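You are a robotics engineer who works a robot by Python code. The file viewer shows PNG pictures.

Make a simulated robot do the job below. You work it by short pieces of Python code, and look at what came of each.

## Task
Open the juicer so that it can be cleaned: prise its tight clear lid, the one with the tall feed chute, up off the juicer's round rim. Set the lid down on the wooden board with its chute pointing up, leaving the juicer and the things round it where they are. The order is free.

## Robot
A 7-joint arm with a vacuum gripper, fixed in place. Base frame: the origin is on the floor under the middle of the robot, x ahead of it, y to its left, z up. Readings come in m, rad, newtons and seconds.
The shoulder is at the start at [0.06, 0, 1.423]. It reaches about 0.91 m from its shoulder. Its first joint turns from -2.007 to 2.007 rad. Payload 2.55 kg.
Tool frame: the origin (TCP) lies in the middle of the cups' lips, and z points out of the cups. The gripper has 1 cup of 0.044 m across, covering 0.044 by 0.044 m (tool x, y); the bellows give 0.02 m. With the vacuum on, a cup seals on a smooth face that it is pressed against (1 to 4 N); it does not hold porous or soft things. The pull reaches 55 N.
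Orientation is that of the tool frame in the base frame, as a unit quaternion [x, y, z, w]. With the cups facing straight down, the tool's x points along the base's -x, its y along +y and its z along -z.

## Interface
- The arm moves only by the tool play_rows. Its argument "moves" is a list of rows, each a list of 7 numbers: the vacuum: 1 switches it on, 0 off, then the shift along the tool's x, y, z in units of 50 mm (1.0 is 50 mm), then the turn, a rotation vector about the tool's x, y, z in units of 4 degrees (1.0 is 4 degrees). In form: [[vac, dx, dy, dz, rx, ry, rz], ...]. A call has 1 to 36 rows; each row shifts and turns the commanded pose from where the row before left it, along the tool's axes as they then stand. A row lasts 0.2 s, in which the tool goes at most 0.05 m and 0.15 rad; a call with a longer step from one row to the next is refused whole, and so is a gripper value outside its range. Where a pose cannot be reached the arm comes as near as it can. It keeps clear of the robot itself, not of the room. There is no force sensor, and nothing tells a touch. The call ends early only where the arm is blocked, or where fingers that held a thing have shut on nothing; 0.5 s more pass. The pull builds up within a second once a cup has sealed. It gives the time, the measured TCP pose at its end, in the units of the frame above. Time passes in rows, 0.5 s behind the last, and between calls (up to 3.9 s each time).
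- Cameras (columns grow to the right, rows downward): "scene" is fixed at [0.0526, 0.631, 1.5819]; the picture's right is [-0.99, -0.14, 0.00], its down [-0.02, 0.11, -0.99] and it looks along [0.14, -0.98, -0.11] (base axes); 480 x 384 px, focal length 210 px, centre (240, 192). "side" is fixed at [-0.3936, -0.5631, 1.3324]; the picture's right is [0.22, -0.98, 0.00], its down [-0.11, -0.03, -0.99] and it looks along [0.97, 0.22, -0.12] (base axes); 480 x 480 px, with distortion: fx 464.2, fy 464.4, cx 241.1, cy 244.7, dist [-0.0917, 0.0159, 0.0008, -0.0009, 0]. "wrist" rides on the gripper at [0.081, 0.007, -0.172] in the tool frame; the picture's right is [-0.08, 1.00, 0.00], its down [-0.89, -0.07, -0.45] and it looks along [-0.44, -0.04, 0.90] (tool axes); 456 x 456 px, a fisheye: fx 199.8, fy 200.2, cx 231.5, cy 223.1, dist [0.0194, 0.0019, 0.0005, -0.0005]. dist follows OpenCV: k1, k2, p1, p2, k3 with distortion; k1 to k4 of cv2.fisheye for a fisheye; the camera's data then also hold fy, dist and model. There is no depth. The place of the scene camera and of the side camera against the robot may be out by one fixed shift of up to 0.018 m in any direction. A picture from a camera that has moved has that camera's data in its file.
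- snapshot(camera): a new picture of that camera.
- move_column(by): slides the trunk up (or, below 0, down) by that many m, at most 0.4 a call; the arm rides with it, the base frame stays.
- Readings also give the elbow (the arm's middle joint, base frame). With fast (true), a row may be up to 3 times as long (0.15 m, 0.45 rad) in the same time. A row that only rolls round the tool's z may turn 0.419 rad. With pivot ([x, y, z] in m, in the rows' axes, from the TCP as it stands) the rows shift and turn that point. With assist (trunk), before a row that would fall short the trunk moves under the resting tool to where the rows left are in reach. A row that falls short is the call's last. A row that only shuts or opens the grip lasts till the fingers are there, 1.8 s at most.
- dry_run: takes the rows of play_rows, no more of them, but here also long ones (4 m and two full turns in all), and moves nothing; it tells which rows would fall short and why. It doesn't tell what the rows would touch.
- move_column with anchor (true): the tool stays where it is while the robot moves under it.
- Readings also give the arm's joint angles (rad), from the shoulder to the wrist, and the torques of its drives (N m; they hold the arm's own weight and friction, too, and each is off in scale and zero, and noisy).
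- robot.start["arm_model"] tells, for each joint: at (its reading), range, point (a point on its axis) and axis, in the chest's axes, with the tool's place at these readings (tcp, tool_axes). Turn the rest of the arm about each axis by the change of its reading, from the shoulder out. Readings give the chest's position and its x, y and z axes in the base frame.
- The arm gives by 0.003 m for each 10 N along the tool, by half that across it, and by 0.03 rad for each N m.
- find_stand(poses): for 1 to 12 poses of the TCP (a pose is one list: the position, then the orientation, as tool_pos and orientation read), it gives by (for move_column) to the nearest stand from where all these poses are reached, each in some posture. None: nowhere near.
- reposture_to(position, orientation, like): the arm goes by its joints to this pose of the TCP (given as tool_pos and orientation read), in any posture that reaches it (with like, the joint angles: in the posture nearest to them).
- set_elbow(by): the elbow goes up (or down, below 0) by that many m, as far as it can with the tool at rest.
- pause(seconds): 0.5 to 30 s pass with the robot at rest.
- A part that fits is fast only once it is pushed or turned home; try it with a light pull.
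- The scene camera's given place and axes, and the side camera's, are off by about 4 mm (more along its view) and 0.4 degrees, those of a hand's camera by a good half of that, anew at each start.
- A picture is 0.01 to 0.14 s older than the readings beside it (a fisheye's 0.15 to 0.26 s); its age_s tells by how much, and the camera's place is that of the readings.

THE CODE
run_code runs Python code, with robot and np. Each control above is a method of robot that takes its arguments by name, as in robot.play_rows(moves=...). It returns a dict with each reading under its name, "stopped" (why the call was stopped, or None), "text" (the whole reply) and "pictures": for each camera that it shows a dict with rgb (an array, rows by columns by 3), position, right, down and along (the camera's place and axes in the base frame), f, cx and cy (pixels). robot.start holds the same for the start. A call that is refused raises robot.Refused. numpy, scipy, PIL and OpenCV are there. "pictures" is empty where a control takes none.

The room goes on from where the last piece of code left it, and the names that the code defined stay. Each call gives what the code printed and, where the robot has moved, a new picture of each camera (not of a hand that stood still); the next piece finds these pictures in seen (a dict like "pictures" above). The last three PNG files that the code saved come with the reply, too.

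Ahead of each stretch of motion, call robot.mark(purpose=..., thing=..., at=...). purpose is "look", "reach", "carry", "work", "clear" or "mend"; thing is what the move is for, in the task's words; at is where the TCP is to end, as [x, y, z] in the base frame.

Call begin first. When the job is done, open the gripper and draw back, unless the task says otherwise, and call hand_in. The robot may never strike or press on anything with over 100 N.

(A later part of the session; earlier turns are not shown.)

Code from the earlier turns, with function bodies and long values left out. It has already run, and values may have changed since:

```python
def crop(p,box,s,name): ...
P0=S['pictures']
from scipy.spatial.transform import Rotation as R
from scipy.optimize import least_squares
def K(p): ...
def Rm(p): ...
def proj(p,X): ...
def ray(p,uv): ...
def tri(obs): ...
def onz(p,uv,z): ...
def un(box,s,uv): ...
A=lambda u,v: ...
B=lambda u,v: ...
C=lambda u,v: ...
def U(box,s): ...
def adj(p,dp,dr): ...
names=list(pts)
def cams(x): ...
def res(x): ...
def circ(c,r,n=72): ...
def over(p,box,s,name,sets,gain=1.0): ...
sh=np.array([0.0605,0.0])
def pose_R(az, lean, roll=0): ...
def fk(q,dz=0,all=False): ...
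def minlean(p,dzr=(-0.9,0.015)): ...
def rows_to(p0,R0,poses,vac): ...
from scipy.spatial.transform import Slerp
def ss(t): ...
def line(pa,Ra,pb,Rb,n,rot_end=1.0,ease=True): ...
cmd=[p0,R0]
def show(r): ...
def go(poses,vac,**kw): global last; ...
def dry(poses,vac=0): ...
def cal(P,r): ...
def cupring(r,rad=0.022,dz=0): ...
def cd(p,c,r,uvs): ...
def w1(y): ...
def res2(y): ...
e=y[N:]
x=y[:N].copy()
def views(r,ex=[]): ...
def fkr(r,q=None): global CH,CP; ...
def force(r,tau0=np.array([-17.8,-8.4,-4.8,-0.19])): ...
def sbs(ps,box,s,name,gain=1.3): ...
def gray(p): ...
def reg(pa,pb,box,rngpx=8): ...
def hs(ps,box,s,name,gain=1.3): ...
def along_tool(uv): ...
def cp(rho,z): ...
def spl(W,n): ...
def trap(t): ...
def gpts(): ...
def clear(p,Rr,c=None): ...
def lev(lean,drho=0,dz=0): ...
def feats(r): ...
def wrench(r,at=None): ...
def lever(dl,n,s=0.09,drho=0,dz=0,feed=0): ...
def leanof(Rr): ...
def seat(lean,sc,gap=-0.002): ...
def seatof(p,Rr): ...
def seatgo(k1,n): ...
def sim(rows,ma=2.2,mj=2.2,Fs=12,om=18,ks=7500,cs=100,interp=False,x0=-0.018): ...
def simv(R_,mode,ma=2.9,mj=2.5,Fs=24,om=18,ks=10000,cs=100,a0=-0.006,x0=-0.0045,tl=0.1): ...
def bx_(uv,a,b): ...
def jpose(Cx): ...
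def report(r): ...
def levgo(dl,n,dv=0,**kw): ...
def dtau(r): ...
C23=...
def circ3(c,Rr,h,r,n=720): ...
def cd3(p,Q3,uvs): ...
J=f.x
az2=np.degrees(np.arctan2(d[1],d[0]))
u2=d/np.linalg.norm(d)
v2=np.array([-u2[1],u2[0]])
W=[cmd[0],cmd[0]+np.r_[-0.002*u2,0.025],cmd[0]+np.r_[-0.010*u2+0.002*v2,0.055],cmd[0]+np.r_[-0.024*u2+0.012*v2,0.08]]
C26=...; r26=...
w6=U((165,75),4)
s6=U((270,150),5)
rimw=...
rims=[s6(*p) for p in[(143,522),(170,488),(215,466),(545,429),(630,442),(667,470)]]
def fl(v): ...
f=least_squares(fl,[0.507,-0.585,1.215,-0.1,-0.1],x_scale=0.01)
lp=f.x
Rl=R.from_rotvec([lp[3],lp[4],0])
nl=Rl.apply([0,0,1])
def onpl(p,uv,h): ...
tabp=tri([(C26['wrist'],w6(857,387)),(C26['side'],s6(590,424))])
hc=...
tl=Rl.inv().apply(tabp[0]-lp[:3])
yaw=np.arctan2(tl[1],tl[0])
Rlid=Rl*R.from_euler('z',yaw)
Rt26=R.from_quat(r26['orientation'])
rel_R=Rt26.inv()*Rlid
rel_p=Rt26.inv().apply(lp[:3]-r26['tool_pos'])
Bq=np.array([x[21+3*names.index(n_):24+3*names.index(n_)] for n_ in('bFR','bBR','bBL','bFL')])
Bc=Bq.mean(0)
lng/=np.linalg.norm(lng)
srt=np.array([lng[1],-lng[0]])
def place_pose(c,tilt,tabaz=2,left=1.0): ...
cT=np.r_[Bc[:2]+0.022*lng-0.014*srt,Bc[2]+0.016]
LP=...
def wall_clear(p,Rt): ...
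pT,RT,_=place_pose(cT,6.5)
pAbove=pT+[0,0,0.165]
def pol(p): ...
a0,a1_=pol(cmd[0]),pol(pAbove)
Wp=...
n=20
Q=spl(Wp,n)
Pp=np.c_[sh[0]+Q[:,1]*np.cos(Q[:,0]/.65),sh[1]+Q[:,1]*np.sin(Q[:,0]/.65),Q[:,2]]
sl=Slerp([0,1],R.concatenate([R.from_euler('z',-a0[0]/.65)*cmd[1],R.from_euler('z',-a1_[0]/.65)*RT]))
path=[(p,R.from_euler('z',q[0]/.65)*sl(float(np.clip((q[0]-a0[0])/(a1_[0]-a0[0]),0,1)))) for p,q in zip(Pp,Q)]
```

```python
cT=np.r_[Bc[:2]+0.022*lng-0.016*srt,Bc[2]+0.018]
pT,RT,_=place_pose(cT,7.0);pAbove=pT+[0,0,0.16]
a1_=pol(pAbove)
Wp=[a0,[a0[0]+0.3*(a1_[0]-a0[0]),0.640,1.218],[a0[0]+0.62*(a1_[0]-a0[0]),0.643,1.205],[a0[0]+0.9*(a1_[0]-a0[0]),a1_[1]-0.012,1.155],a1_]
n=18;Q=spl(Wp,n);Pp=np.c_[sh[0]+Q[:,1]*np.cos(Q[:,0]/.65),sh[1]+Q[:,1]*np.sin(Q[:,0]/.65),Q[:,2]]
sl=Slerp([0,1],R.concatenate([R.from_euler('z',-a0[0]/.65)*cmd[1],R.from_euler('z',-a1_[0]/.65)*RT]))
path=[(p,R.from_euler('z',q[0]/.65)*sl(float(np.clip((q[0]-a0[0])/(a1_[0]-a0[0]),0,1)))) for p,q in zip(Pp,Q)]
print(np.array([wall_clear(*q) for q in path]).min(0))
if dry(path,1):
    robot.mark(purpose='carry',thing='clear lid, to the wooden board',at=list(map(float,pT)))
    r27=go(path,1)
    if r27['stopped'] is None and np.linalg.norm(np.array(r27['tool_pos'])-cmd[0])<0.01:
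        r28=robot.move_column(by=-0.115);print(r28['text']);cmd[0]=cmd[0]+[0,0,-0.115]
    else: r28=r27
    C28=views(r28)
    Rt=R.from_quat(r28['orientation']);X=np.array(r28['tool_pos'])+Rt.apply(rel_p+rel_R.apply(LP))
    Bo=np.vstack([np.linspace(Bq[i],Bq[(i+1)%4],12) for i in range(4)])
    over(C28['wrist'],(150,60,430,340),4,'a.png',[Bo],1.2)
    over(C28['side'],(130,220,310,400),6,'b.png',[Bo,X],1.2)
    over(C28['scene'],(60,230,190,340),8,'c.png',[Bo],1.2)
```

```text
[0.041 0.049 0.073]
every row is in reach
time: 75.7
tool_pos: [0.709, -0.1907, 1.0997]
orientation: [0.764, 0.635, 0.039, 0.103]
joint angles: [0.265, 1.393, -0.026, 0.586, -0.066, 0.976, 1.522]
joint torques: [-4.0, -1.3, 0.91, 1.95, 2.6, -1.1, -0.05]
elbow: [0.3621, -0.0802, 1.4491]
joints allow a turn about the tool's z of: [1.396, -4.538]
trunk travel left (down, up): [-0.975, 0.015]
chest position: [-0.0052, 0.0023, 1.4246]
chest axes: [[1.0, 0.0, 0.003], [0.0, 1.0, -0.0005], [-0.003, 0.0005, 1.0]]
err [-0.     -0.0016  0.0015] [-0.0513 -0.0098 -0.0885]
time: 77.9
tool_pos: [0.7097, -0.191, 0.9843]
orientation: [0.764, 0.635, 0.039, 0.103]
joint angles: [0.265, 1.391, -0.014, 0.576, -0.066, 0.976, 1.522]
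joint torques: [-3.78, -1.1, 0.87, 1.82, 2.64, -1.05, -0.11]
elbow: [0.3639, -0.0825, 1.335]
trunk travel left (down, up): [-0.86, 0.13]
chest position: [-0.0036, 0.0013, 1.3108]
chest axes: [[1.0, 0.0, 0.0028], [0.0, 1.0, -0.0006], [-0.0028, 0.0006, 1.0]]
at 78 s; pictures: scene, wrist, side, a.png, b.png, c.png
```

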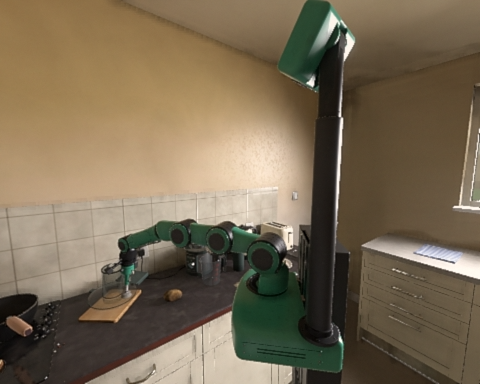

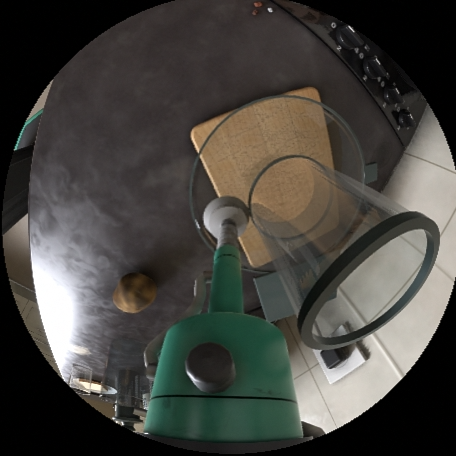

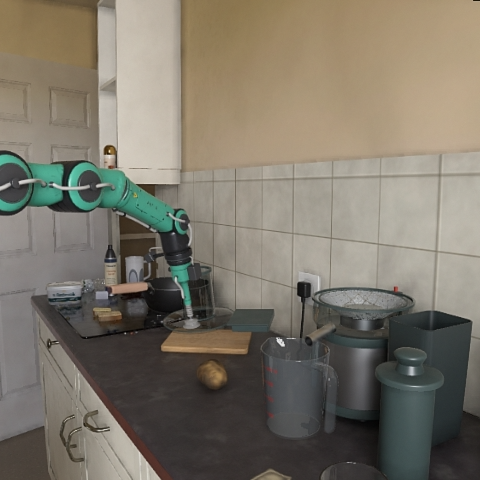

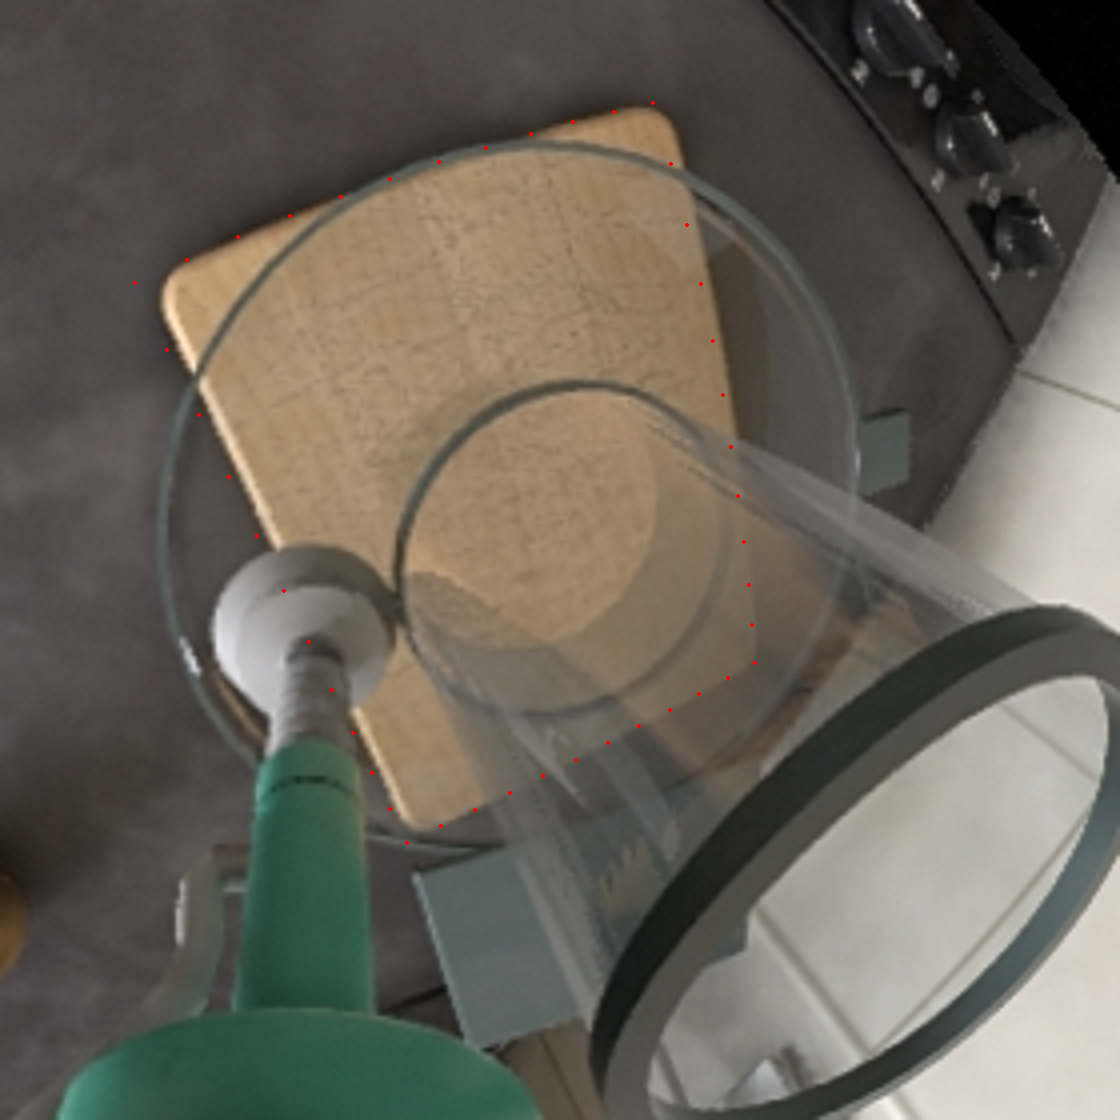

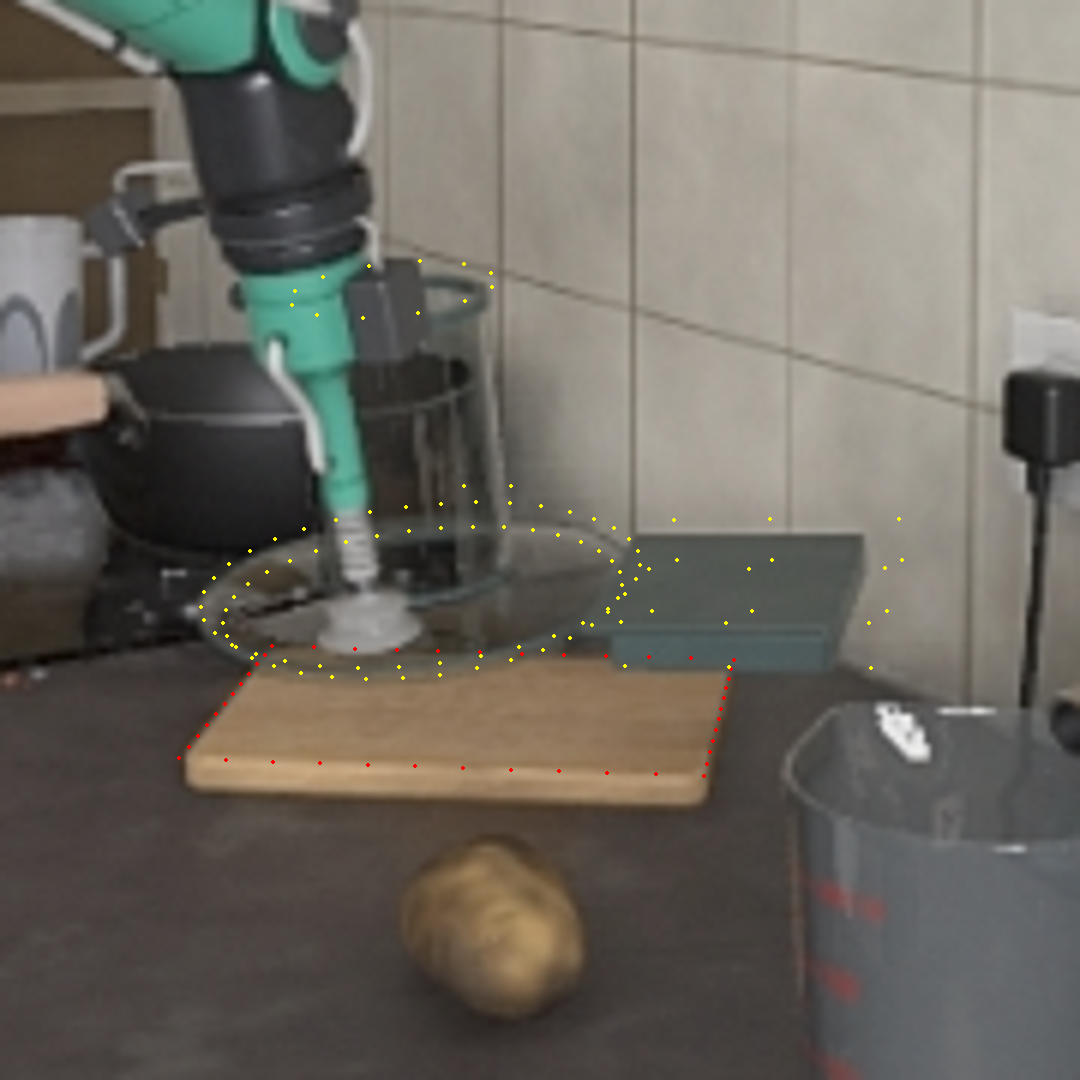

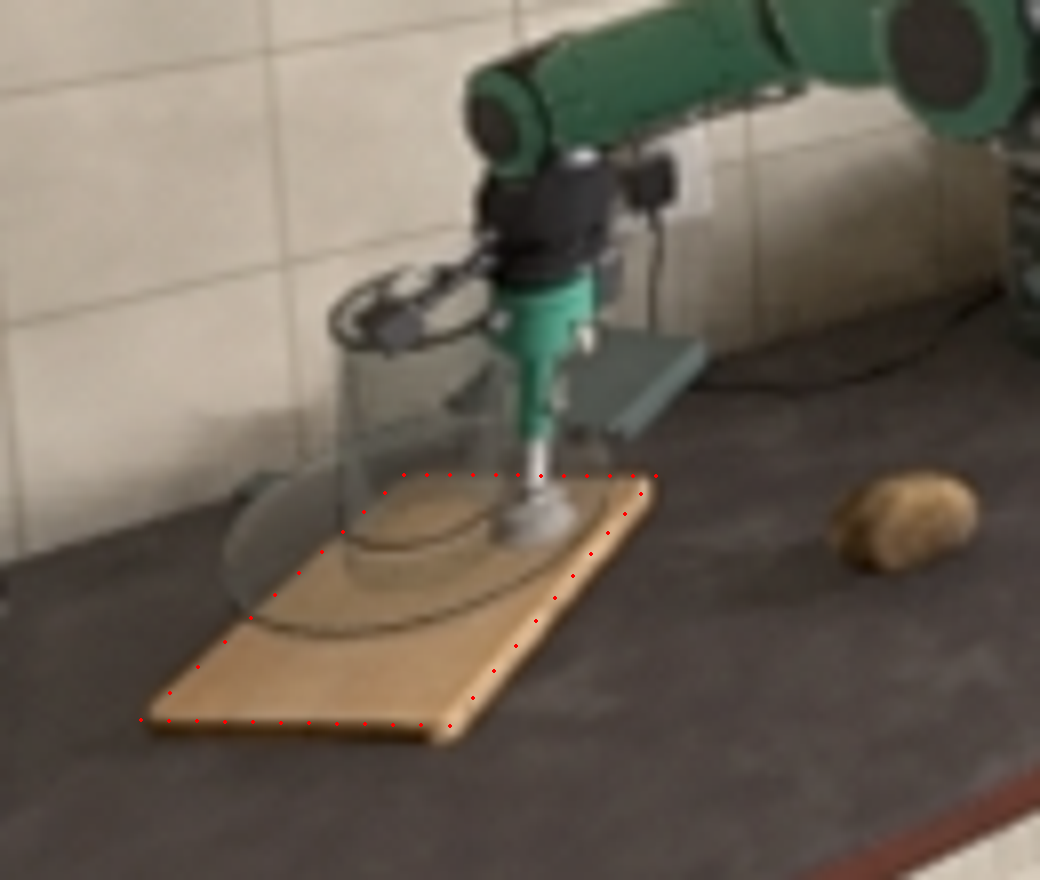

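```python
cT=np.r_[Bc[:2]+0.020*lng-0.012*srt,Bc[2]+0.018]
pT,RT,_=place_pose(cT,7.7);pT[2]=0.940
path=line(cmd[0],cmd[1],pT,RT,8,rot_end=0.5)
if dry(path+[(pT-[0,0,.012],RT)],1):
    robot.mark(purpose='carry',thing='clear lid, onto the wooden board',at=list(map(float,pT)))
    r29=go(path,1);force(r28);force(r29);C29=views(r29)
    over(C29['wrist'],(150,60,430,340),4,'a.png',[],1.2)
    over(C29['side'],(140,250,300,380),6.5,'b.png',[],1.2)
    over(C29['scene'],(60,240,170,335),9,'c.png',[],1.2)
```

```text
every row is in reach
time: 79.6
tool_pos: [0.7145, -0.1933, 0.9478]
orientation: [0.765, 0.632, 0.049, 0.112]
joint angles: [0.269, 1.517, -0.052, 0.494, -0.059, 0.948, 1.518]
joint torques: [-4.41, 2.54, 3.7, 4.25, 2.86, -1.29, -0.11]
elbow: [0.365, -0.0829, 1.2974]
joints allow a turn about the tool's z of: [1.396, -4.538]
trunk travel left (down, up): [-0.86, 0.13]
chest position: [-0.0053, 0.0015, 1.3076]
chest axes: [[1.0, 0.0, 0.0045], [0.0, 1.0, -0.0009], [-0.0045, 0.0009, 1.0]]
err [ 0.0012 -0.0028  0.0078] [ 0.0997 -0.8975 -0.3509]
push down, push inward [ 28.4358 -11.4778] res [ 1.0862 -1.63    0.2405  0.5245] | w/o j6 [ 31.3414 -16.2675] [ 0.6705 -1.4609  0.8552  1.629 ]
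push down, push inward [ 35.34  -13.584] res [ 0.9079 -1.6728  0.6758  0.2021] | w/o j6 [ 36.7725 -15.8408] [ 0.7333 -1.6024  0.9338  0.7069]
at 80 s; pictures: scene, wrist, side, a.png, b.png, c.png
```

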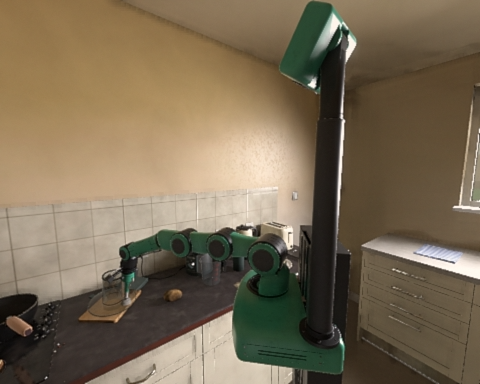

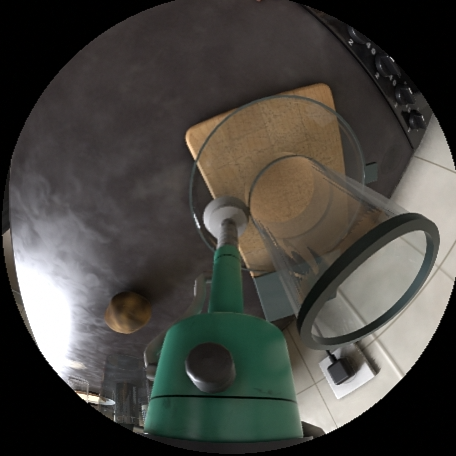

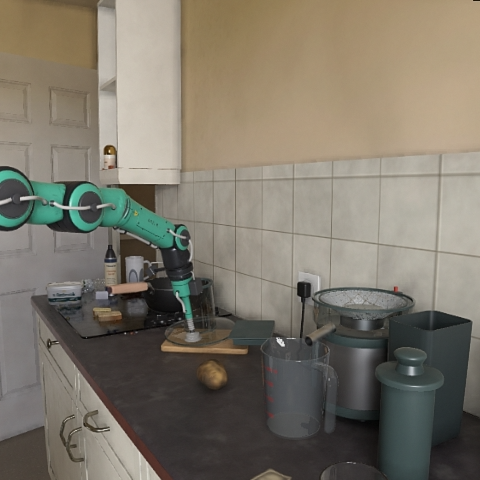

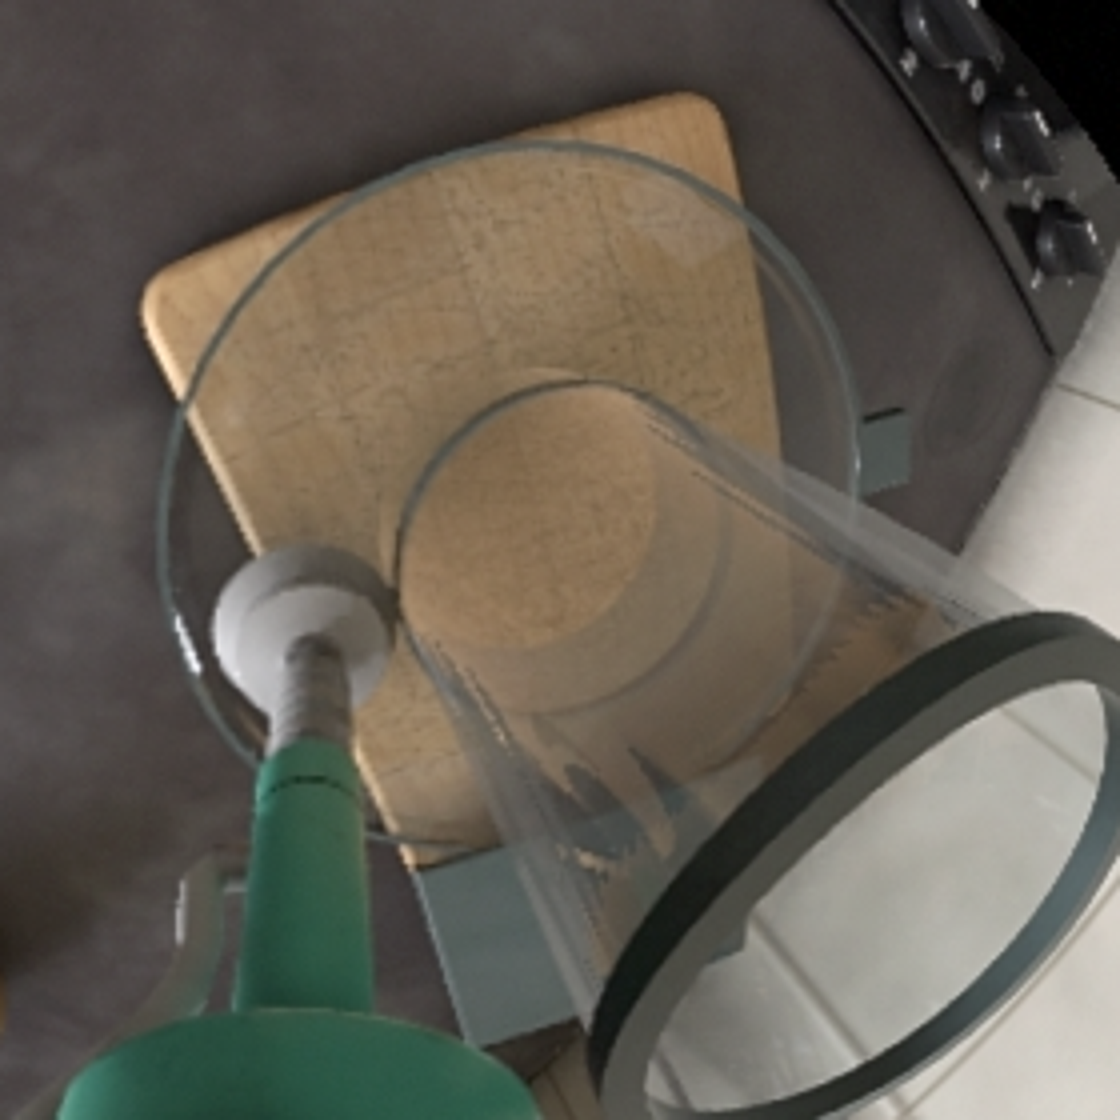

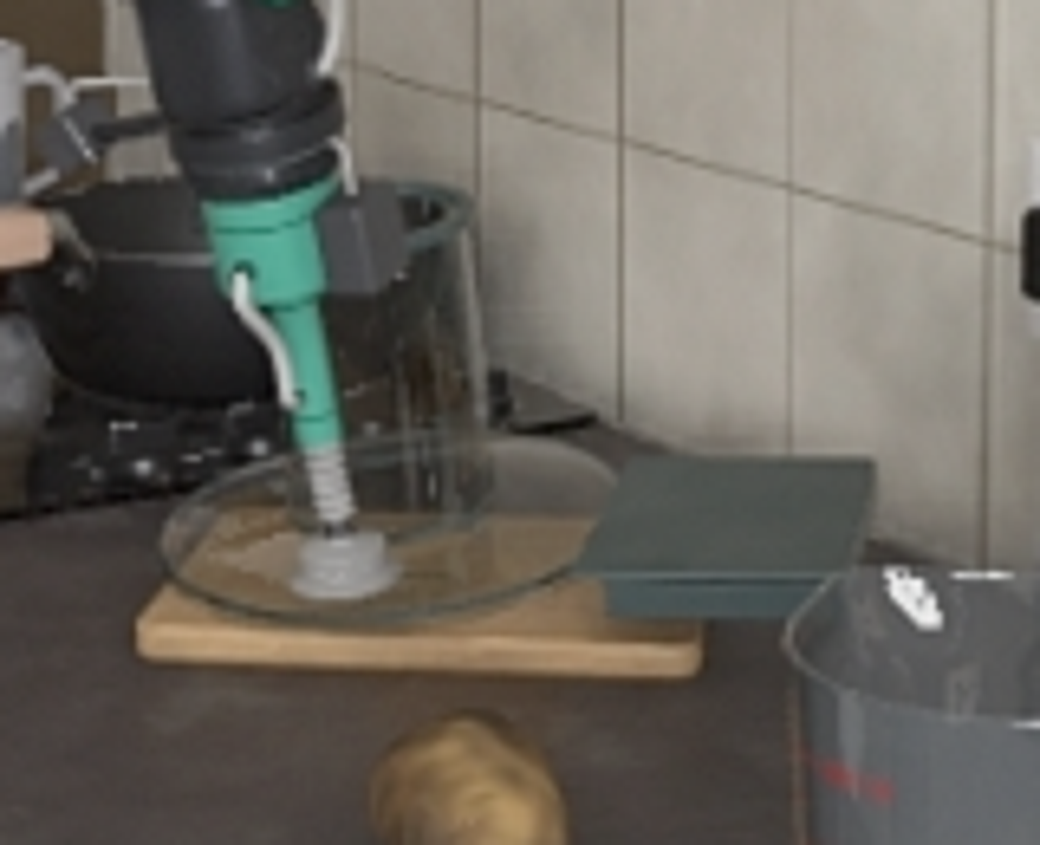

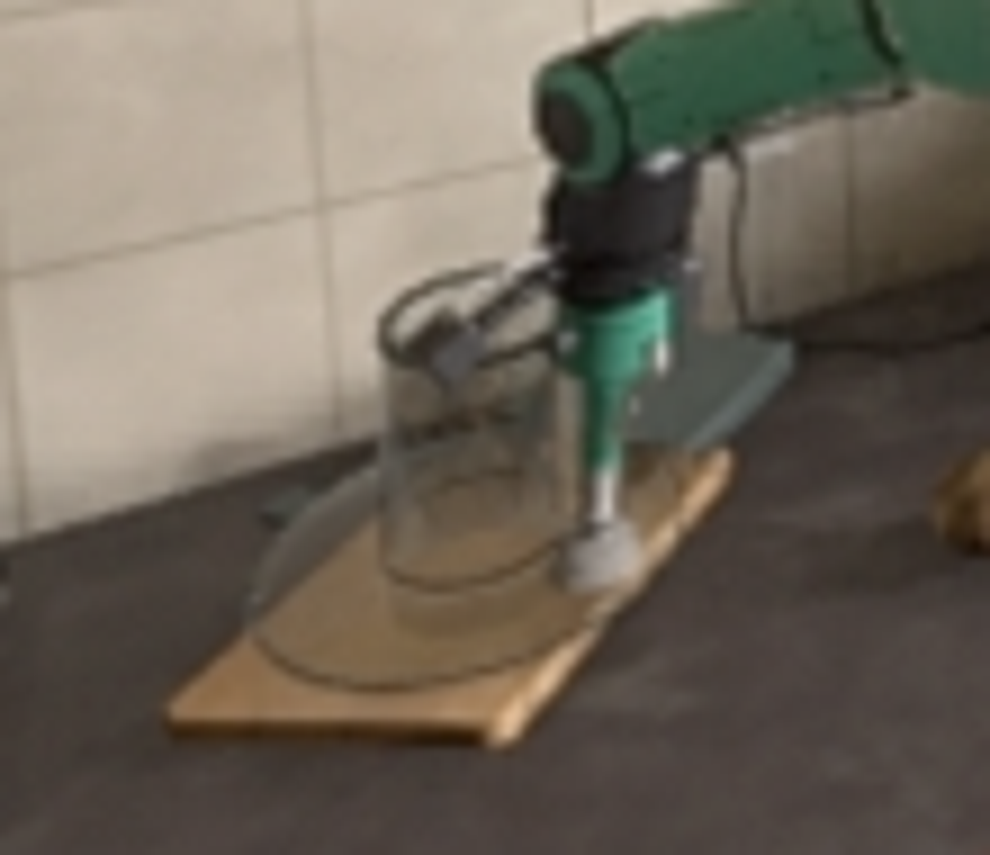

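```python
uT=(cmd[0][:2]-sh);uT/=np.linalg.norm(uT)
p1=cmd[0]+[0,0,0.004]
path=[(p1,RT),(p1,RT),(p1+[0,0,.003],RT),(p1+[0,0,.007],RT),(p1+np.r_[-0.001*uT,.012],RT)]
W=[path[-1][0],p1+np.r_[-0.015*uT,.04],p1+np.r_[-0.06*uT,.10],p1+np.r_[-0.16*uT,.20]]
path+=[(p,RT) for p in spl(W,11)]
if dry(path,0):
    robot.mark(purpose='clear',thing='clear lid on the wooden board',at=list(map(float,path[-1][0])))
    r30=go(path,0);C30=views(r30)
    over(C30['wrist'],(220,90,420,290),5,'a.png',[],1.2)
    over(C30['side'],(140,250,300,380),6.5,'b.png',[],1.2)
    over(C30['scene'],(60,240,170,335),9,'c.png',[],1.2)
```

```text
every row is in reach
time: 84.1
tool_pos: [0.5594, -0.1497, 1.1449]
orientation: [0.764, 0.634, 0.043, 0.108]
joint angles: [0.262, 0.37, 0.258, 1.541, -0.08, 0.747, 1.548]
joint torques: [-0.17, -11.44, -6.79, -4.51, -0.1, -0.19, 0.06]
elbow: [0.2314, -0.0463, 1.5592]
joints allow a turn about the tool's z of: [1.396, -4.538]
trunk travel left (down, up): [-0.86, 0.13]
chest position: [0.0009, 0.0007, 1.307]
chest axes: [[1.0, 0.0, -0.0008], [0.0, 1.0, -0.0006], [0.0008, 0.0006, 1.0]]
err [-0.0003 -0.004   0.0009] [-0.0093 -0.0614 -0.1574]
at 84 s; pictures: scene, wrist, side, a.png, b.png, c.png
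```

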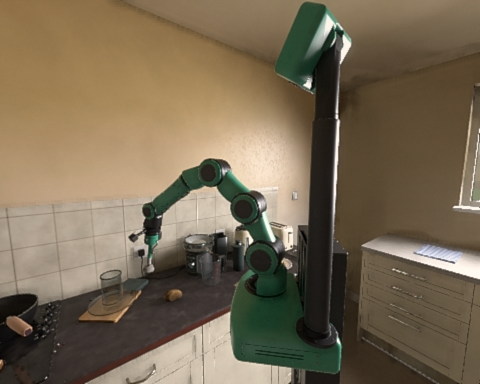

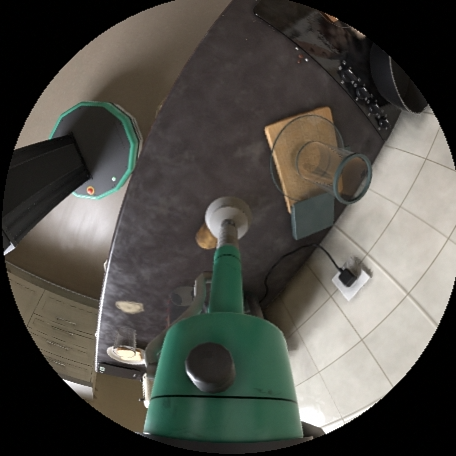

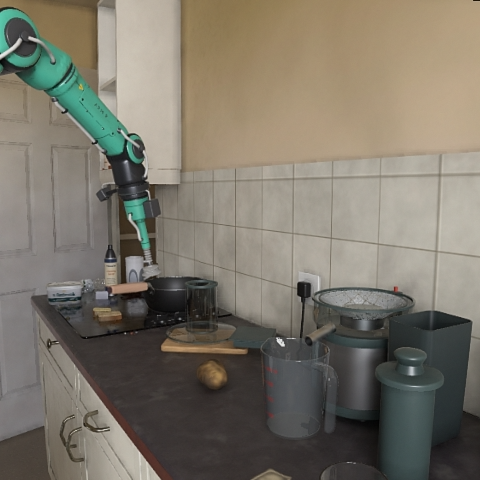

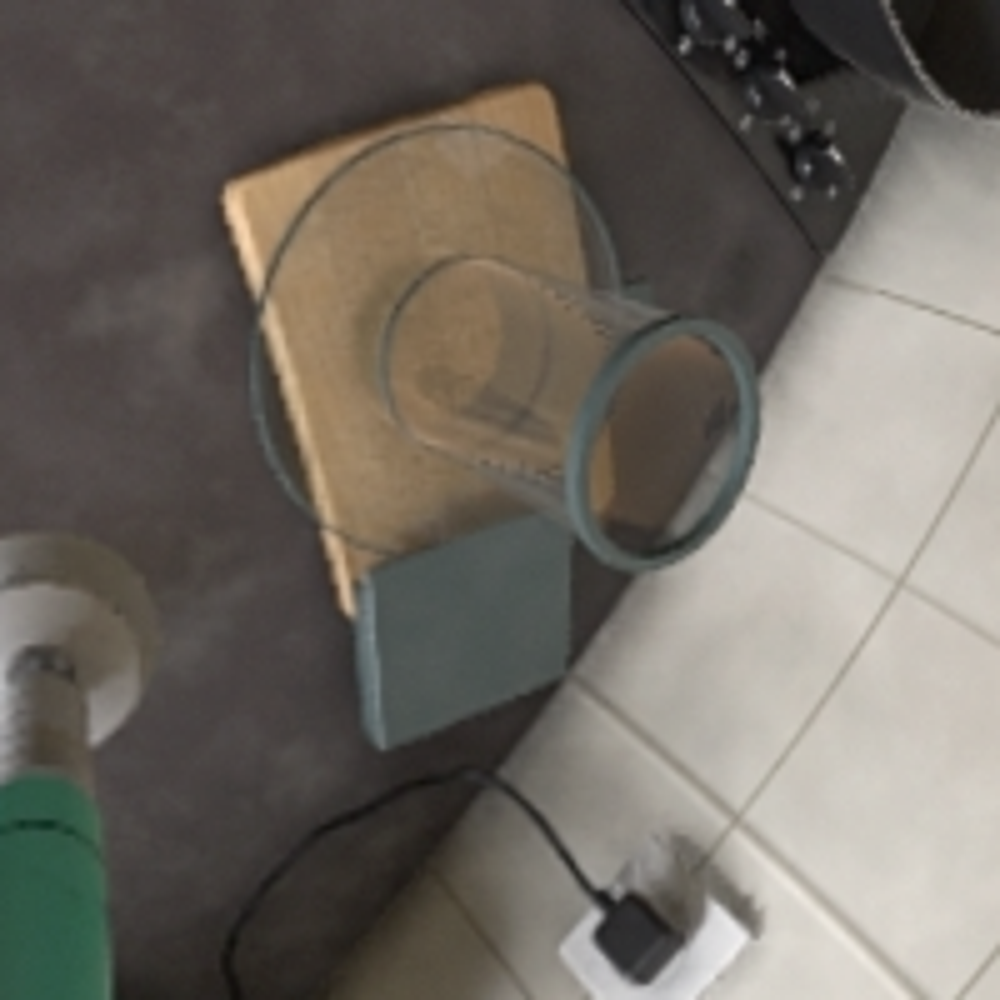

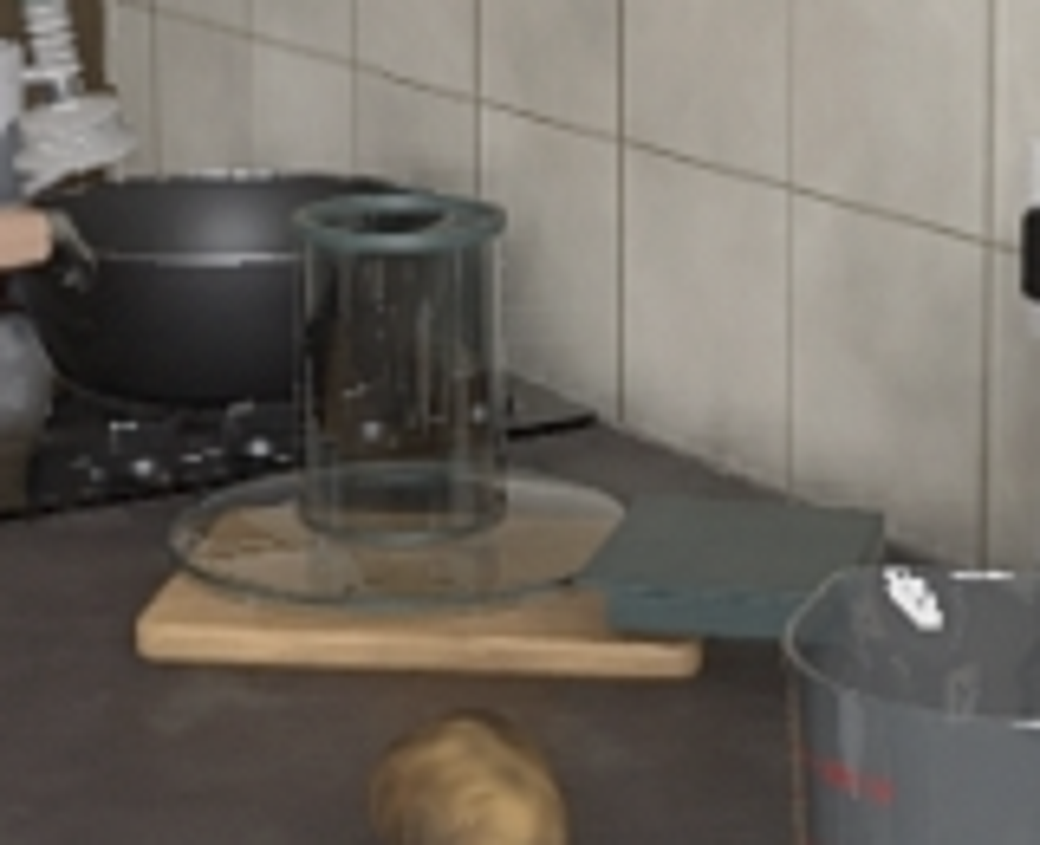

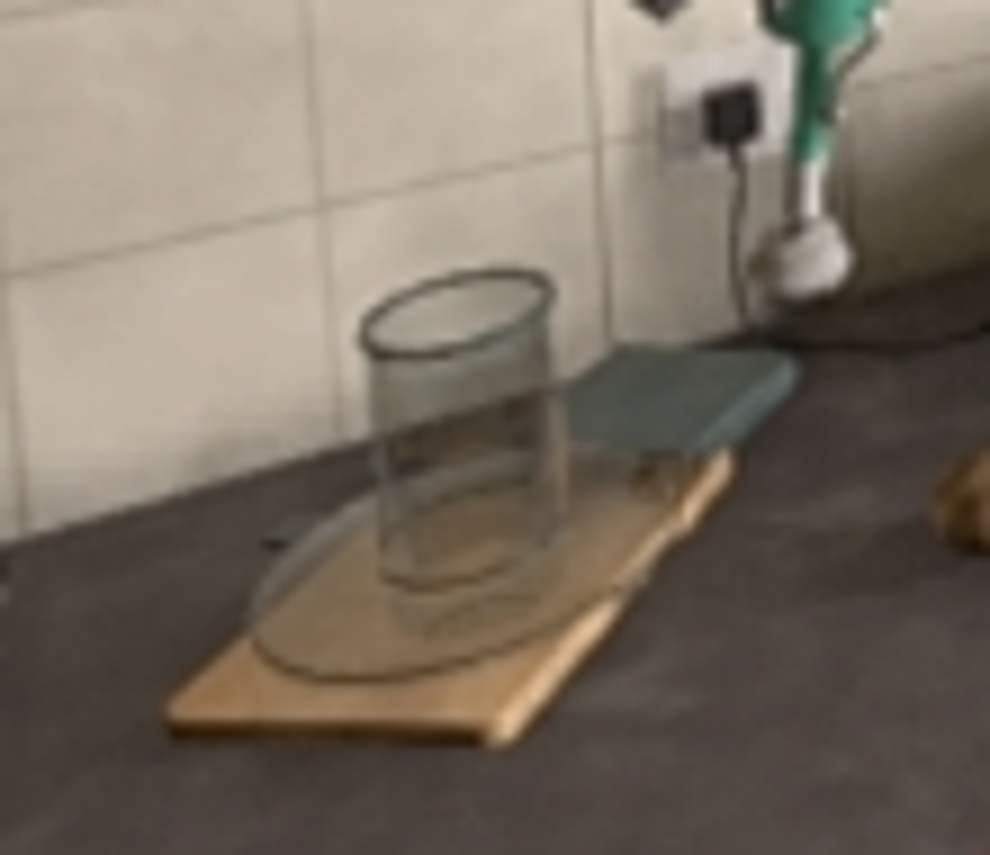

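```python
F_={c:robot.snapshot(camera=c)['pictures'][c] for c in('side','scene')}
sb=U((140,250),6.5);sc_=U((60,240),9);wa=U((220,90),5)
t_=tri([(C30['side'],sb(399,220)),(C30['scene'],sc_(457,313))])[0];b_=tri([(C30['side'],sb(403,508)),(C30['scene'],sc_(474,537))])[0]
print('chute',t_,b_,'tilt',np.degrees(np.arctan2(np.linalg.norm((t_-b_)[:2]),(t_-b_)[2])),'from board centre',(b_-Bc)[:2])
print('lid still',reg(C30['side'],F_['side'],(165,275,275,350),3))
for n_,bx in dict(board=(159,340,175,354),potato=(195,358,230,392),pusher=(385,345,440,400),glass=(320,458,380,476),pan=(105,278,150,298)).items(): print(n_,reg(P0['side'],F_['side'],bx,3))
print('since freed',{n_:reg(C23['side'],F_['side'],bx,3).tolist() for n_,bx in dict(base=(343,405,376,424),bin=(436,420,466,448),jug=(260,340,282,420)).items()})
hs([P0['side'],F_['side']],(250,200,480,480),3.6,'a.png',1.5)
hs([P0['scene'],F_['scene']],(165,205,255,295),9,'b.png',1.4)
```

```text
chute [ 0.7795 -0.1934  1.0777] [ 0.7794 -0.1934  0.954 ] tilt 0.01847103479852664 from board centre [-0.0118  0.0151]
lid still [0.01 0.   1.  ]
board [-0.15  0.06  0.99]
potato [-0.02  0.01  1.  ]
pusher [ 0.1  -0.02  0.99]
glass [0.02 0.01 1.  ]
pan [0.   0.01 1.  ]
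since freed {'base': [0.04, 0.01, 1.0], 'bin': [-0.16, 0.07, 1.0], 'jug': [0.07, 0.04, 0.99]}
at 84 s; pictures: a.png, b.png
```

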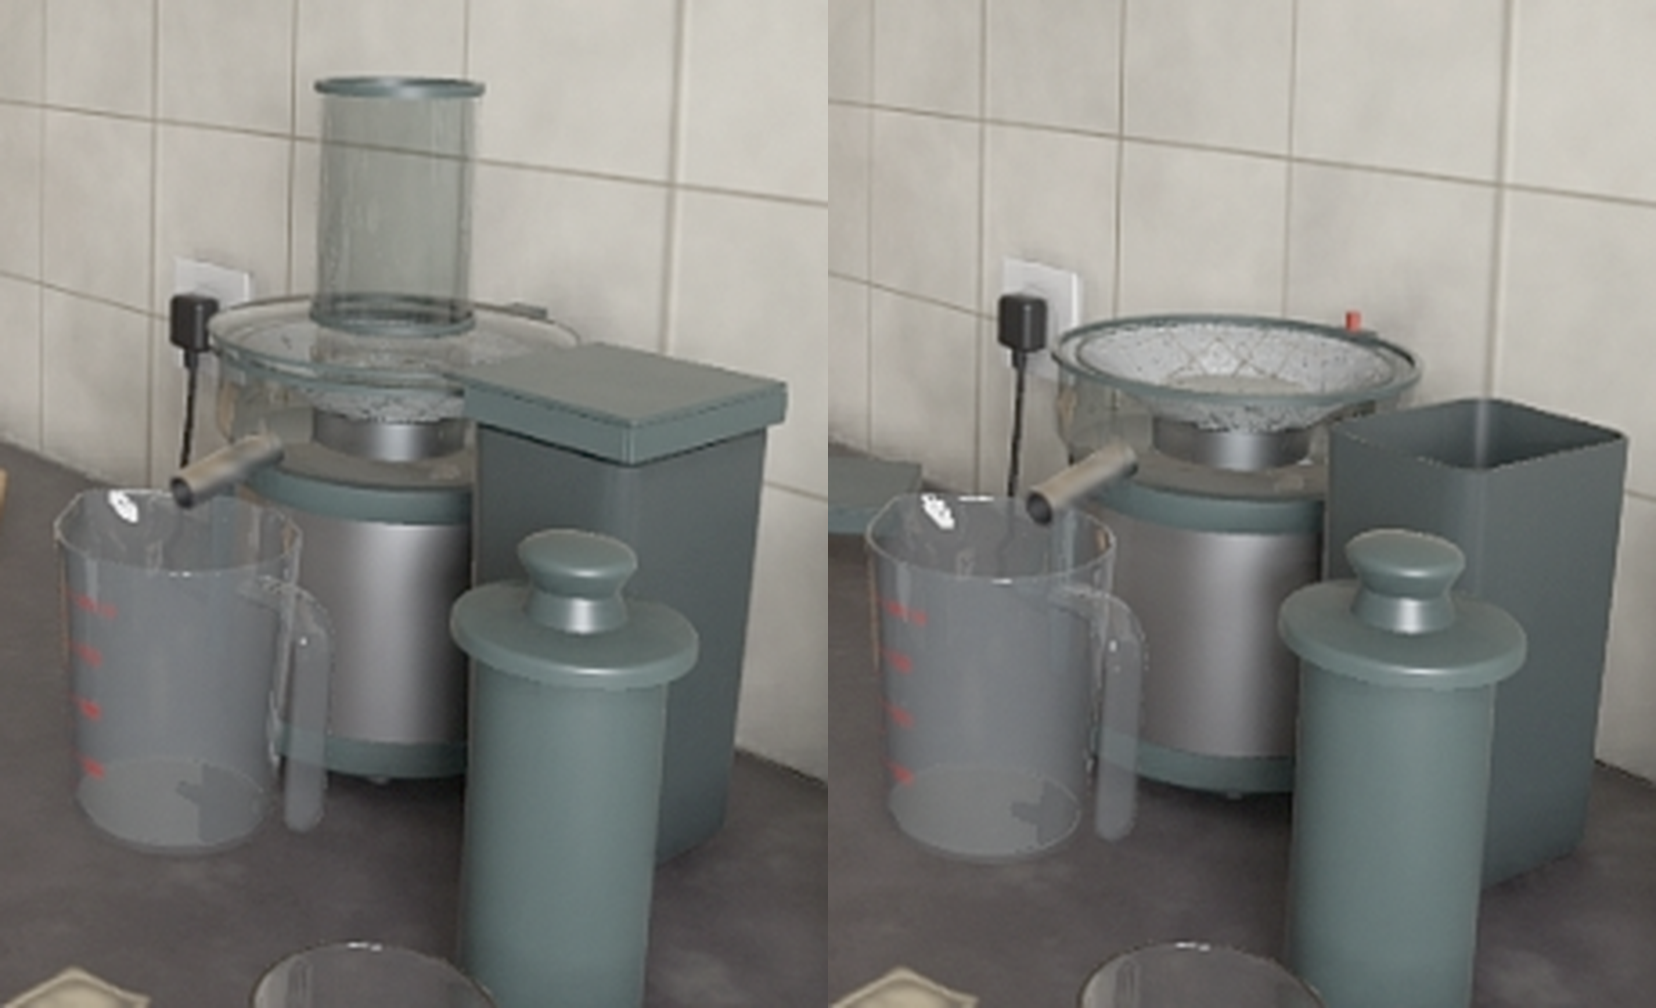

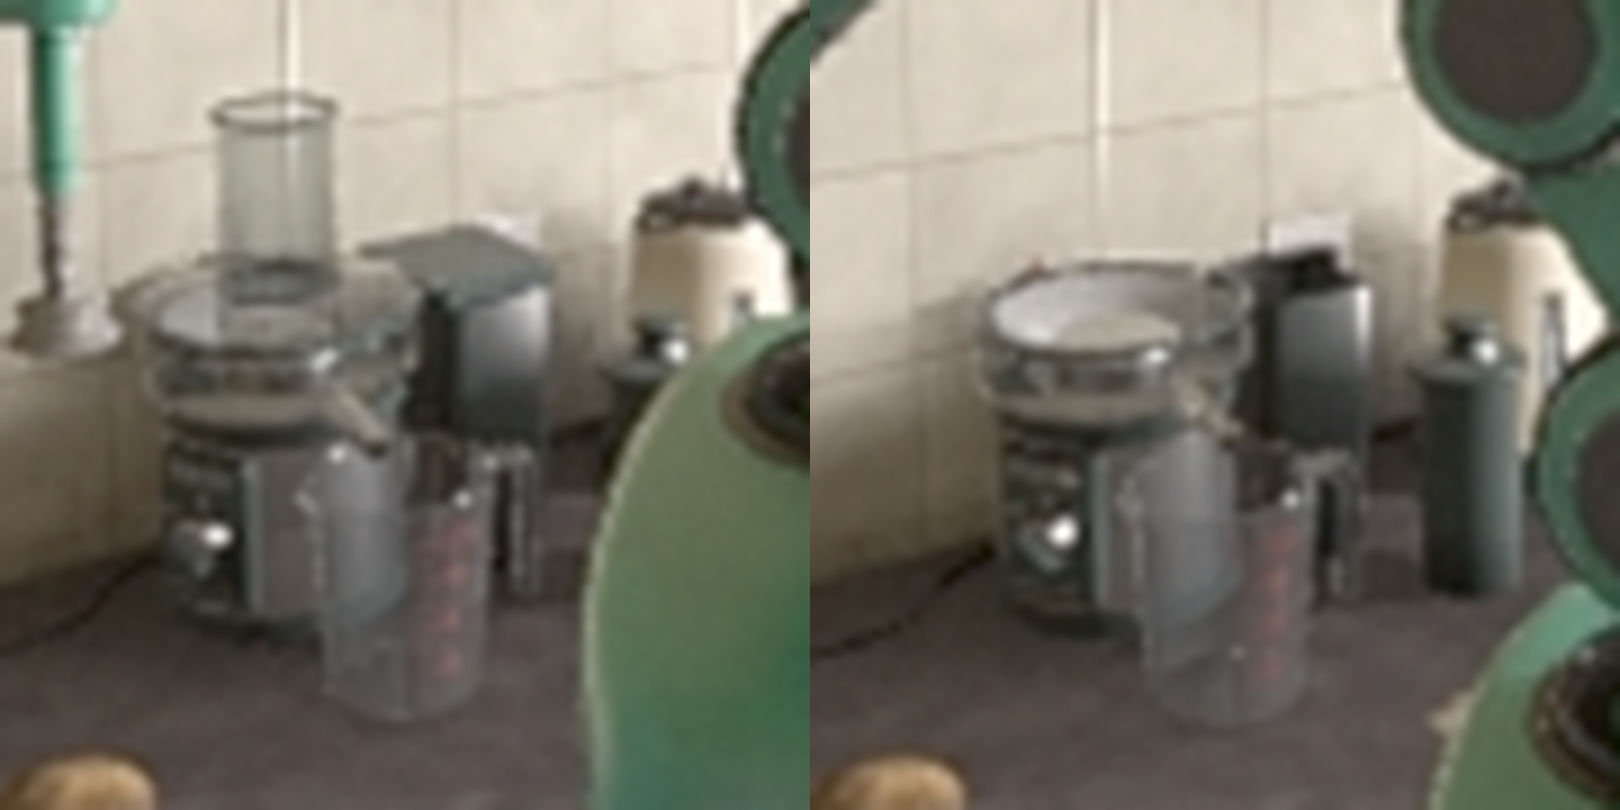

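Request:
hand_in()

```text
Handed in.
```

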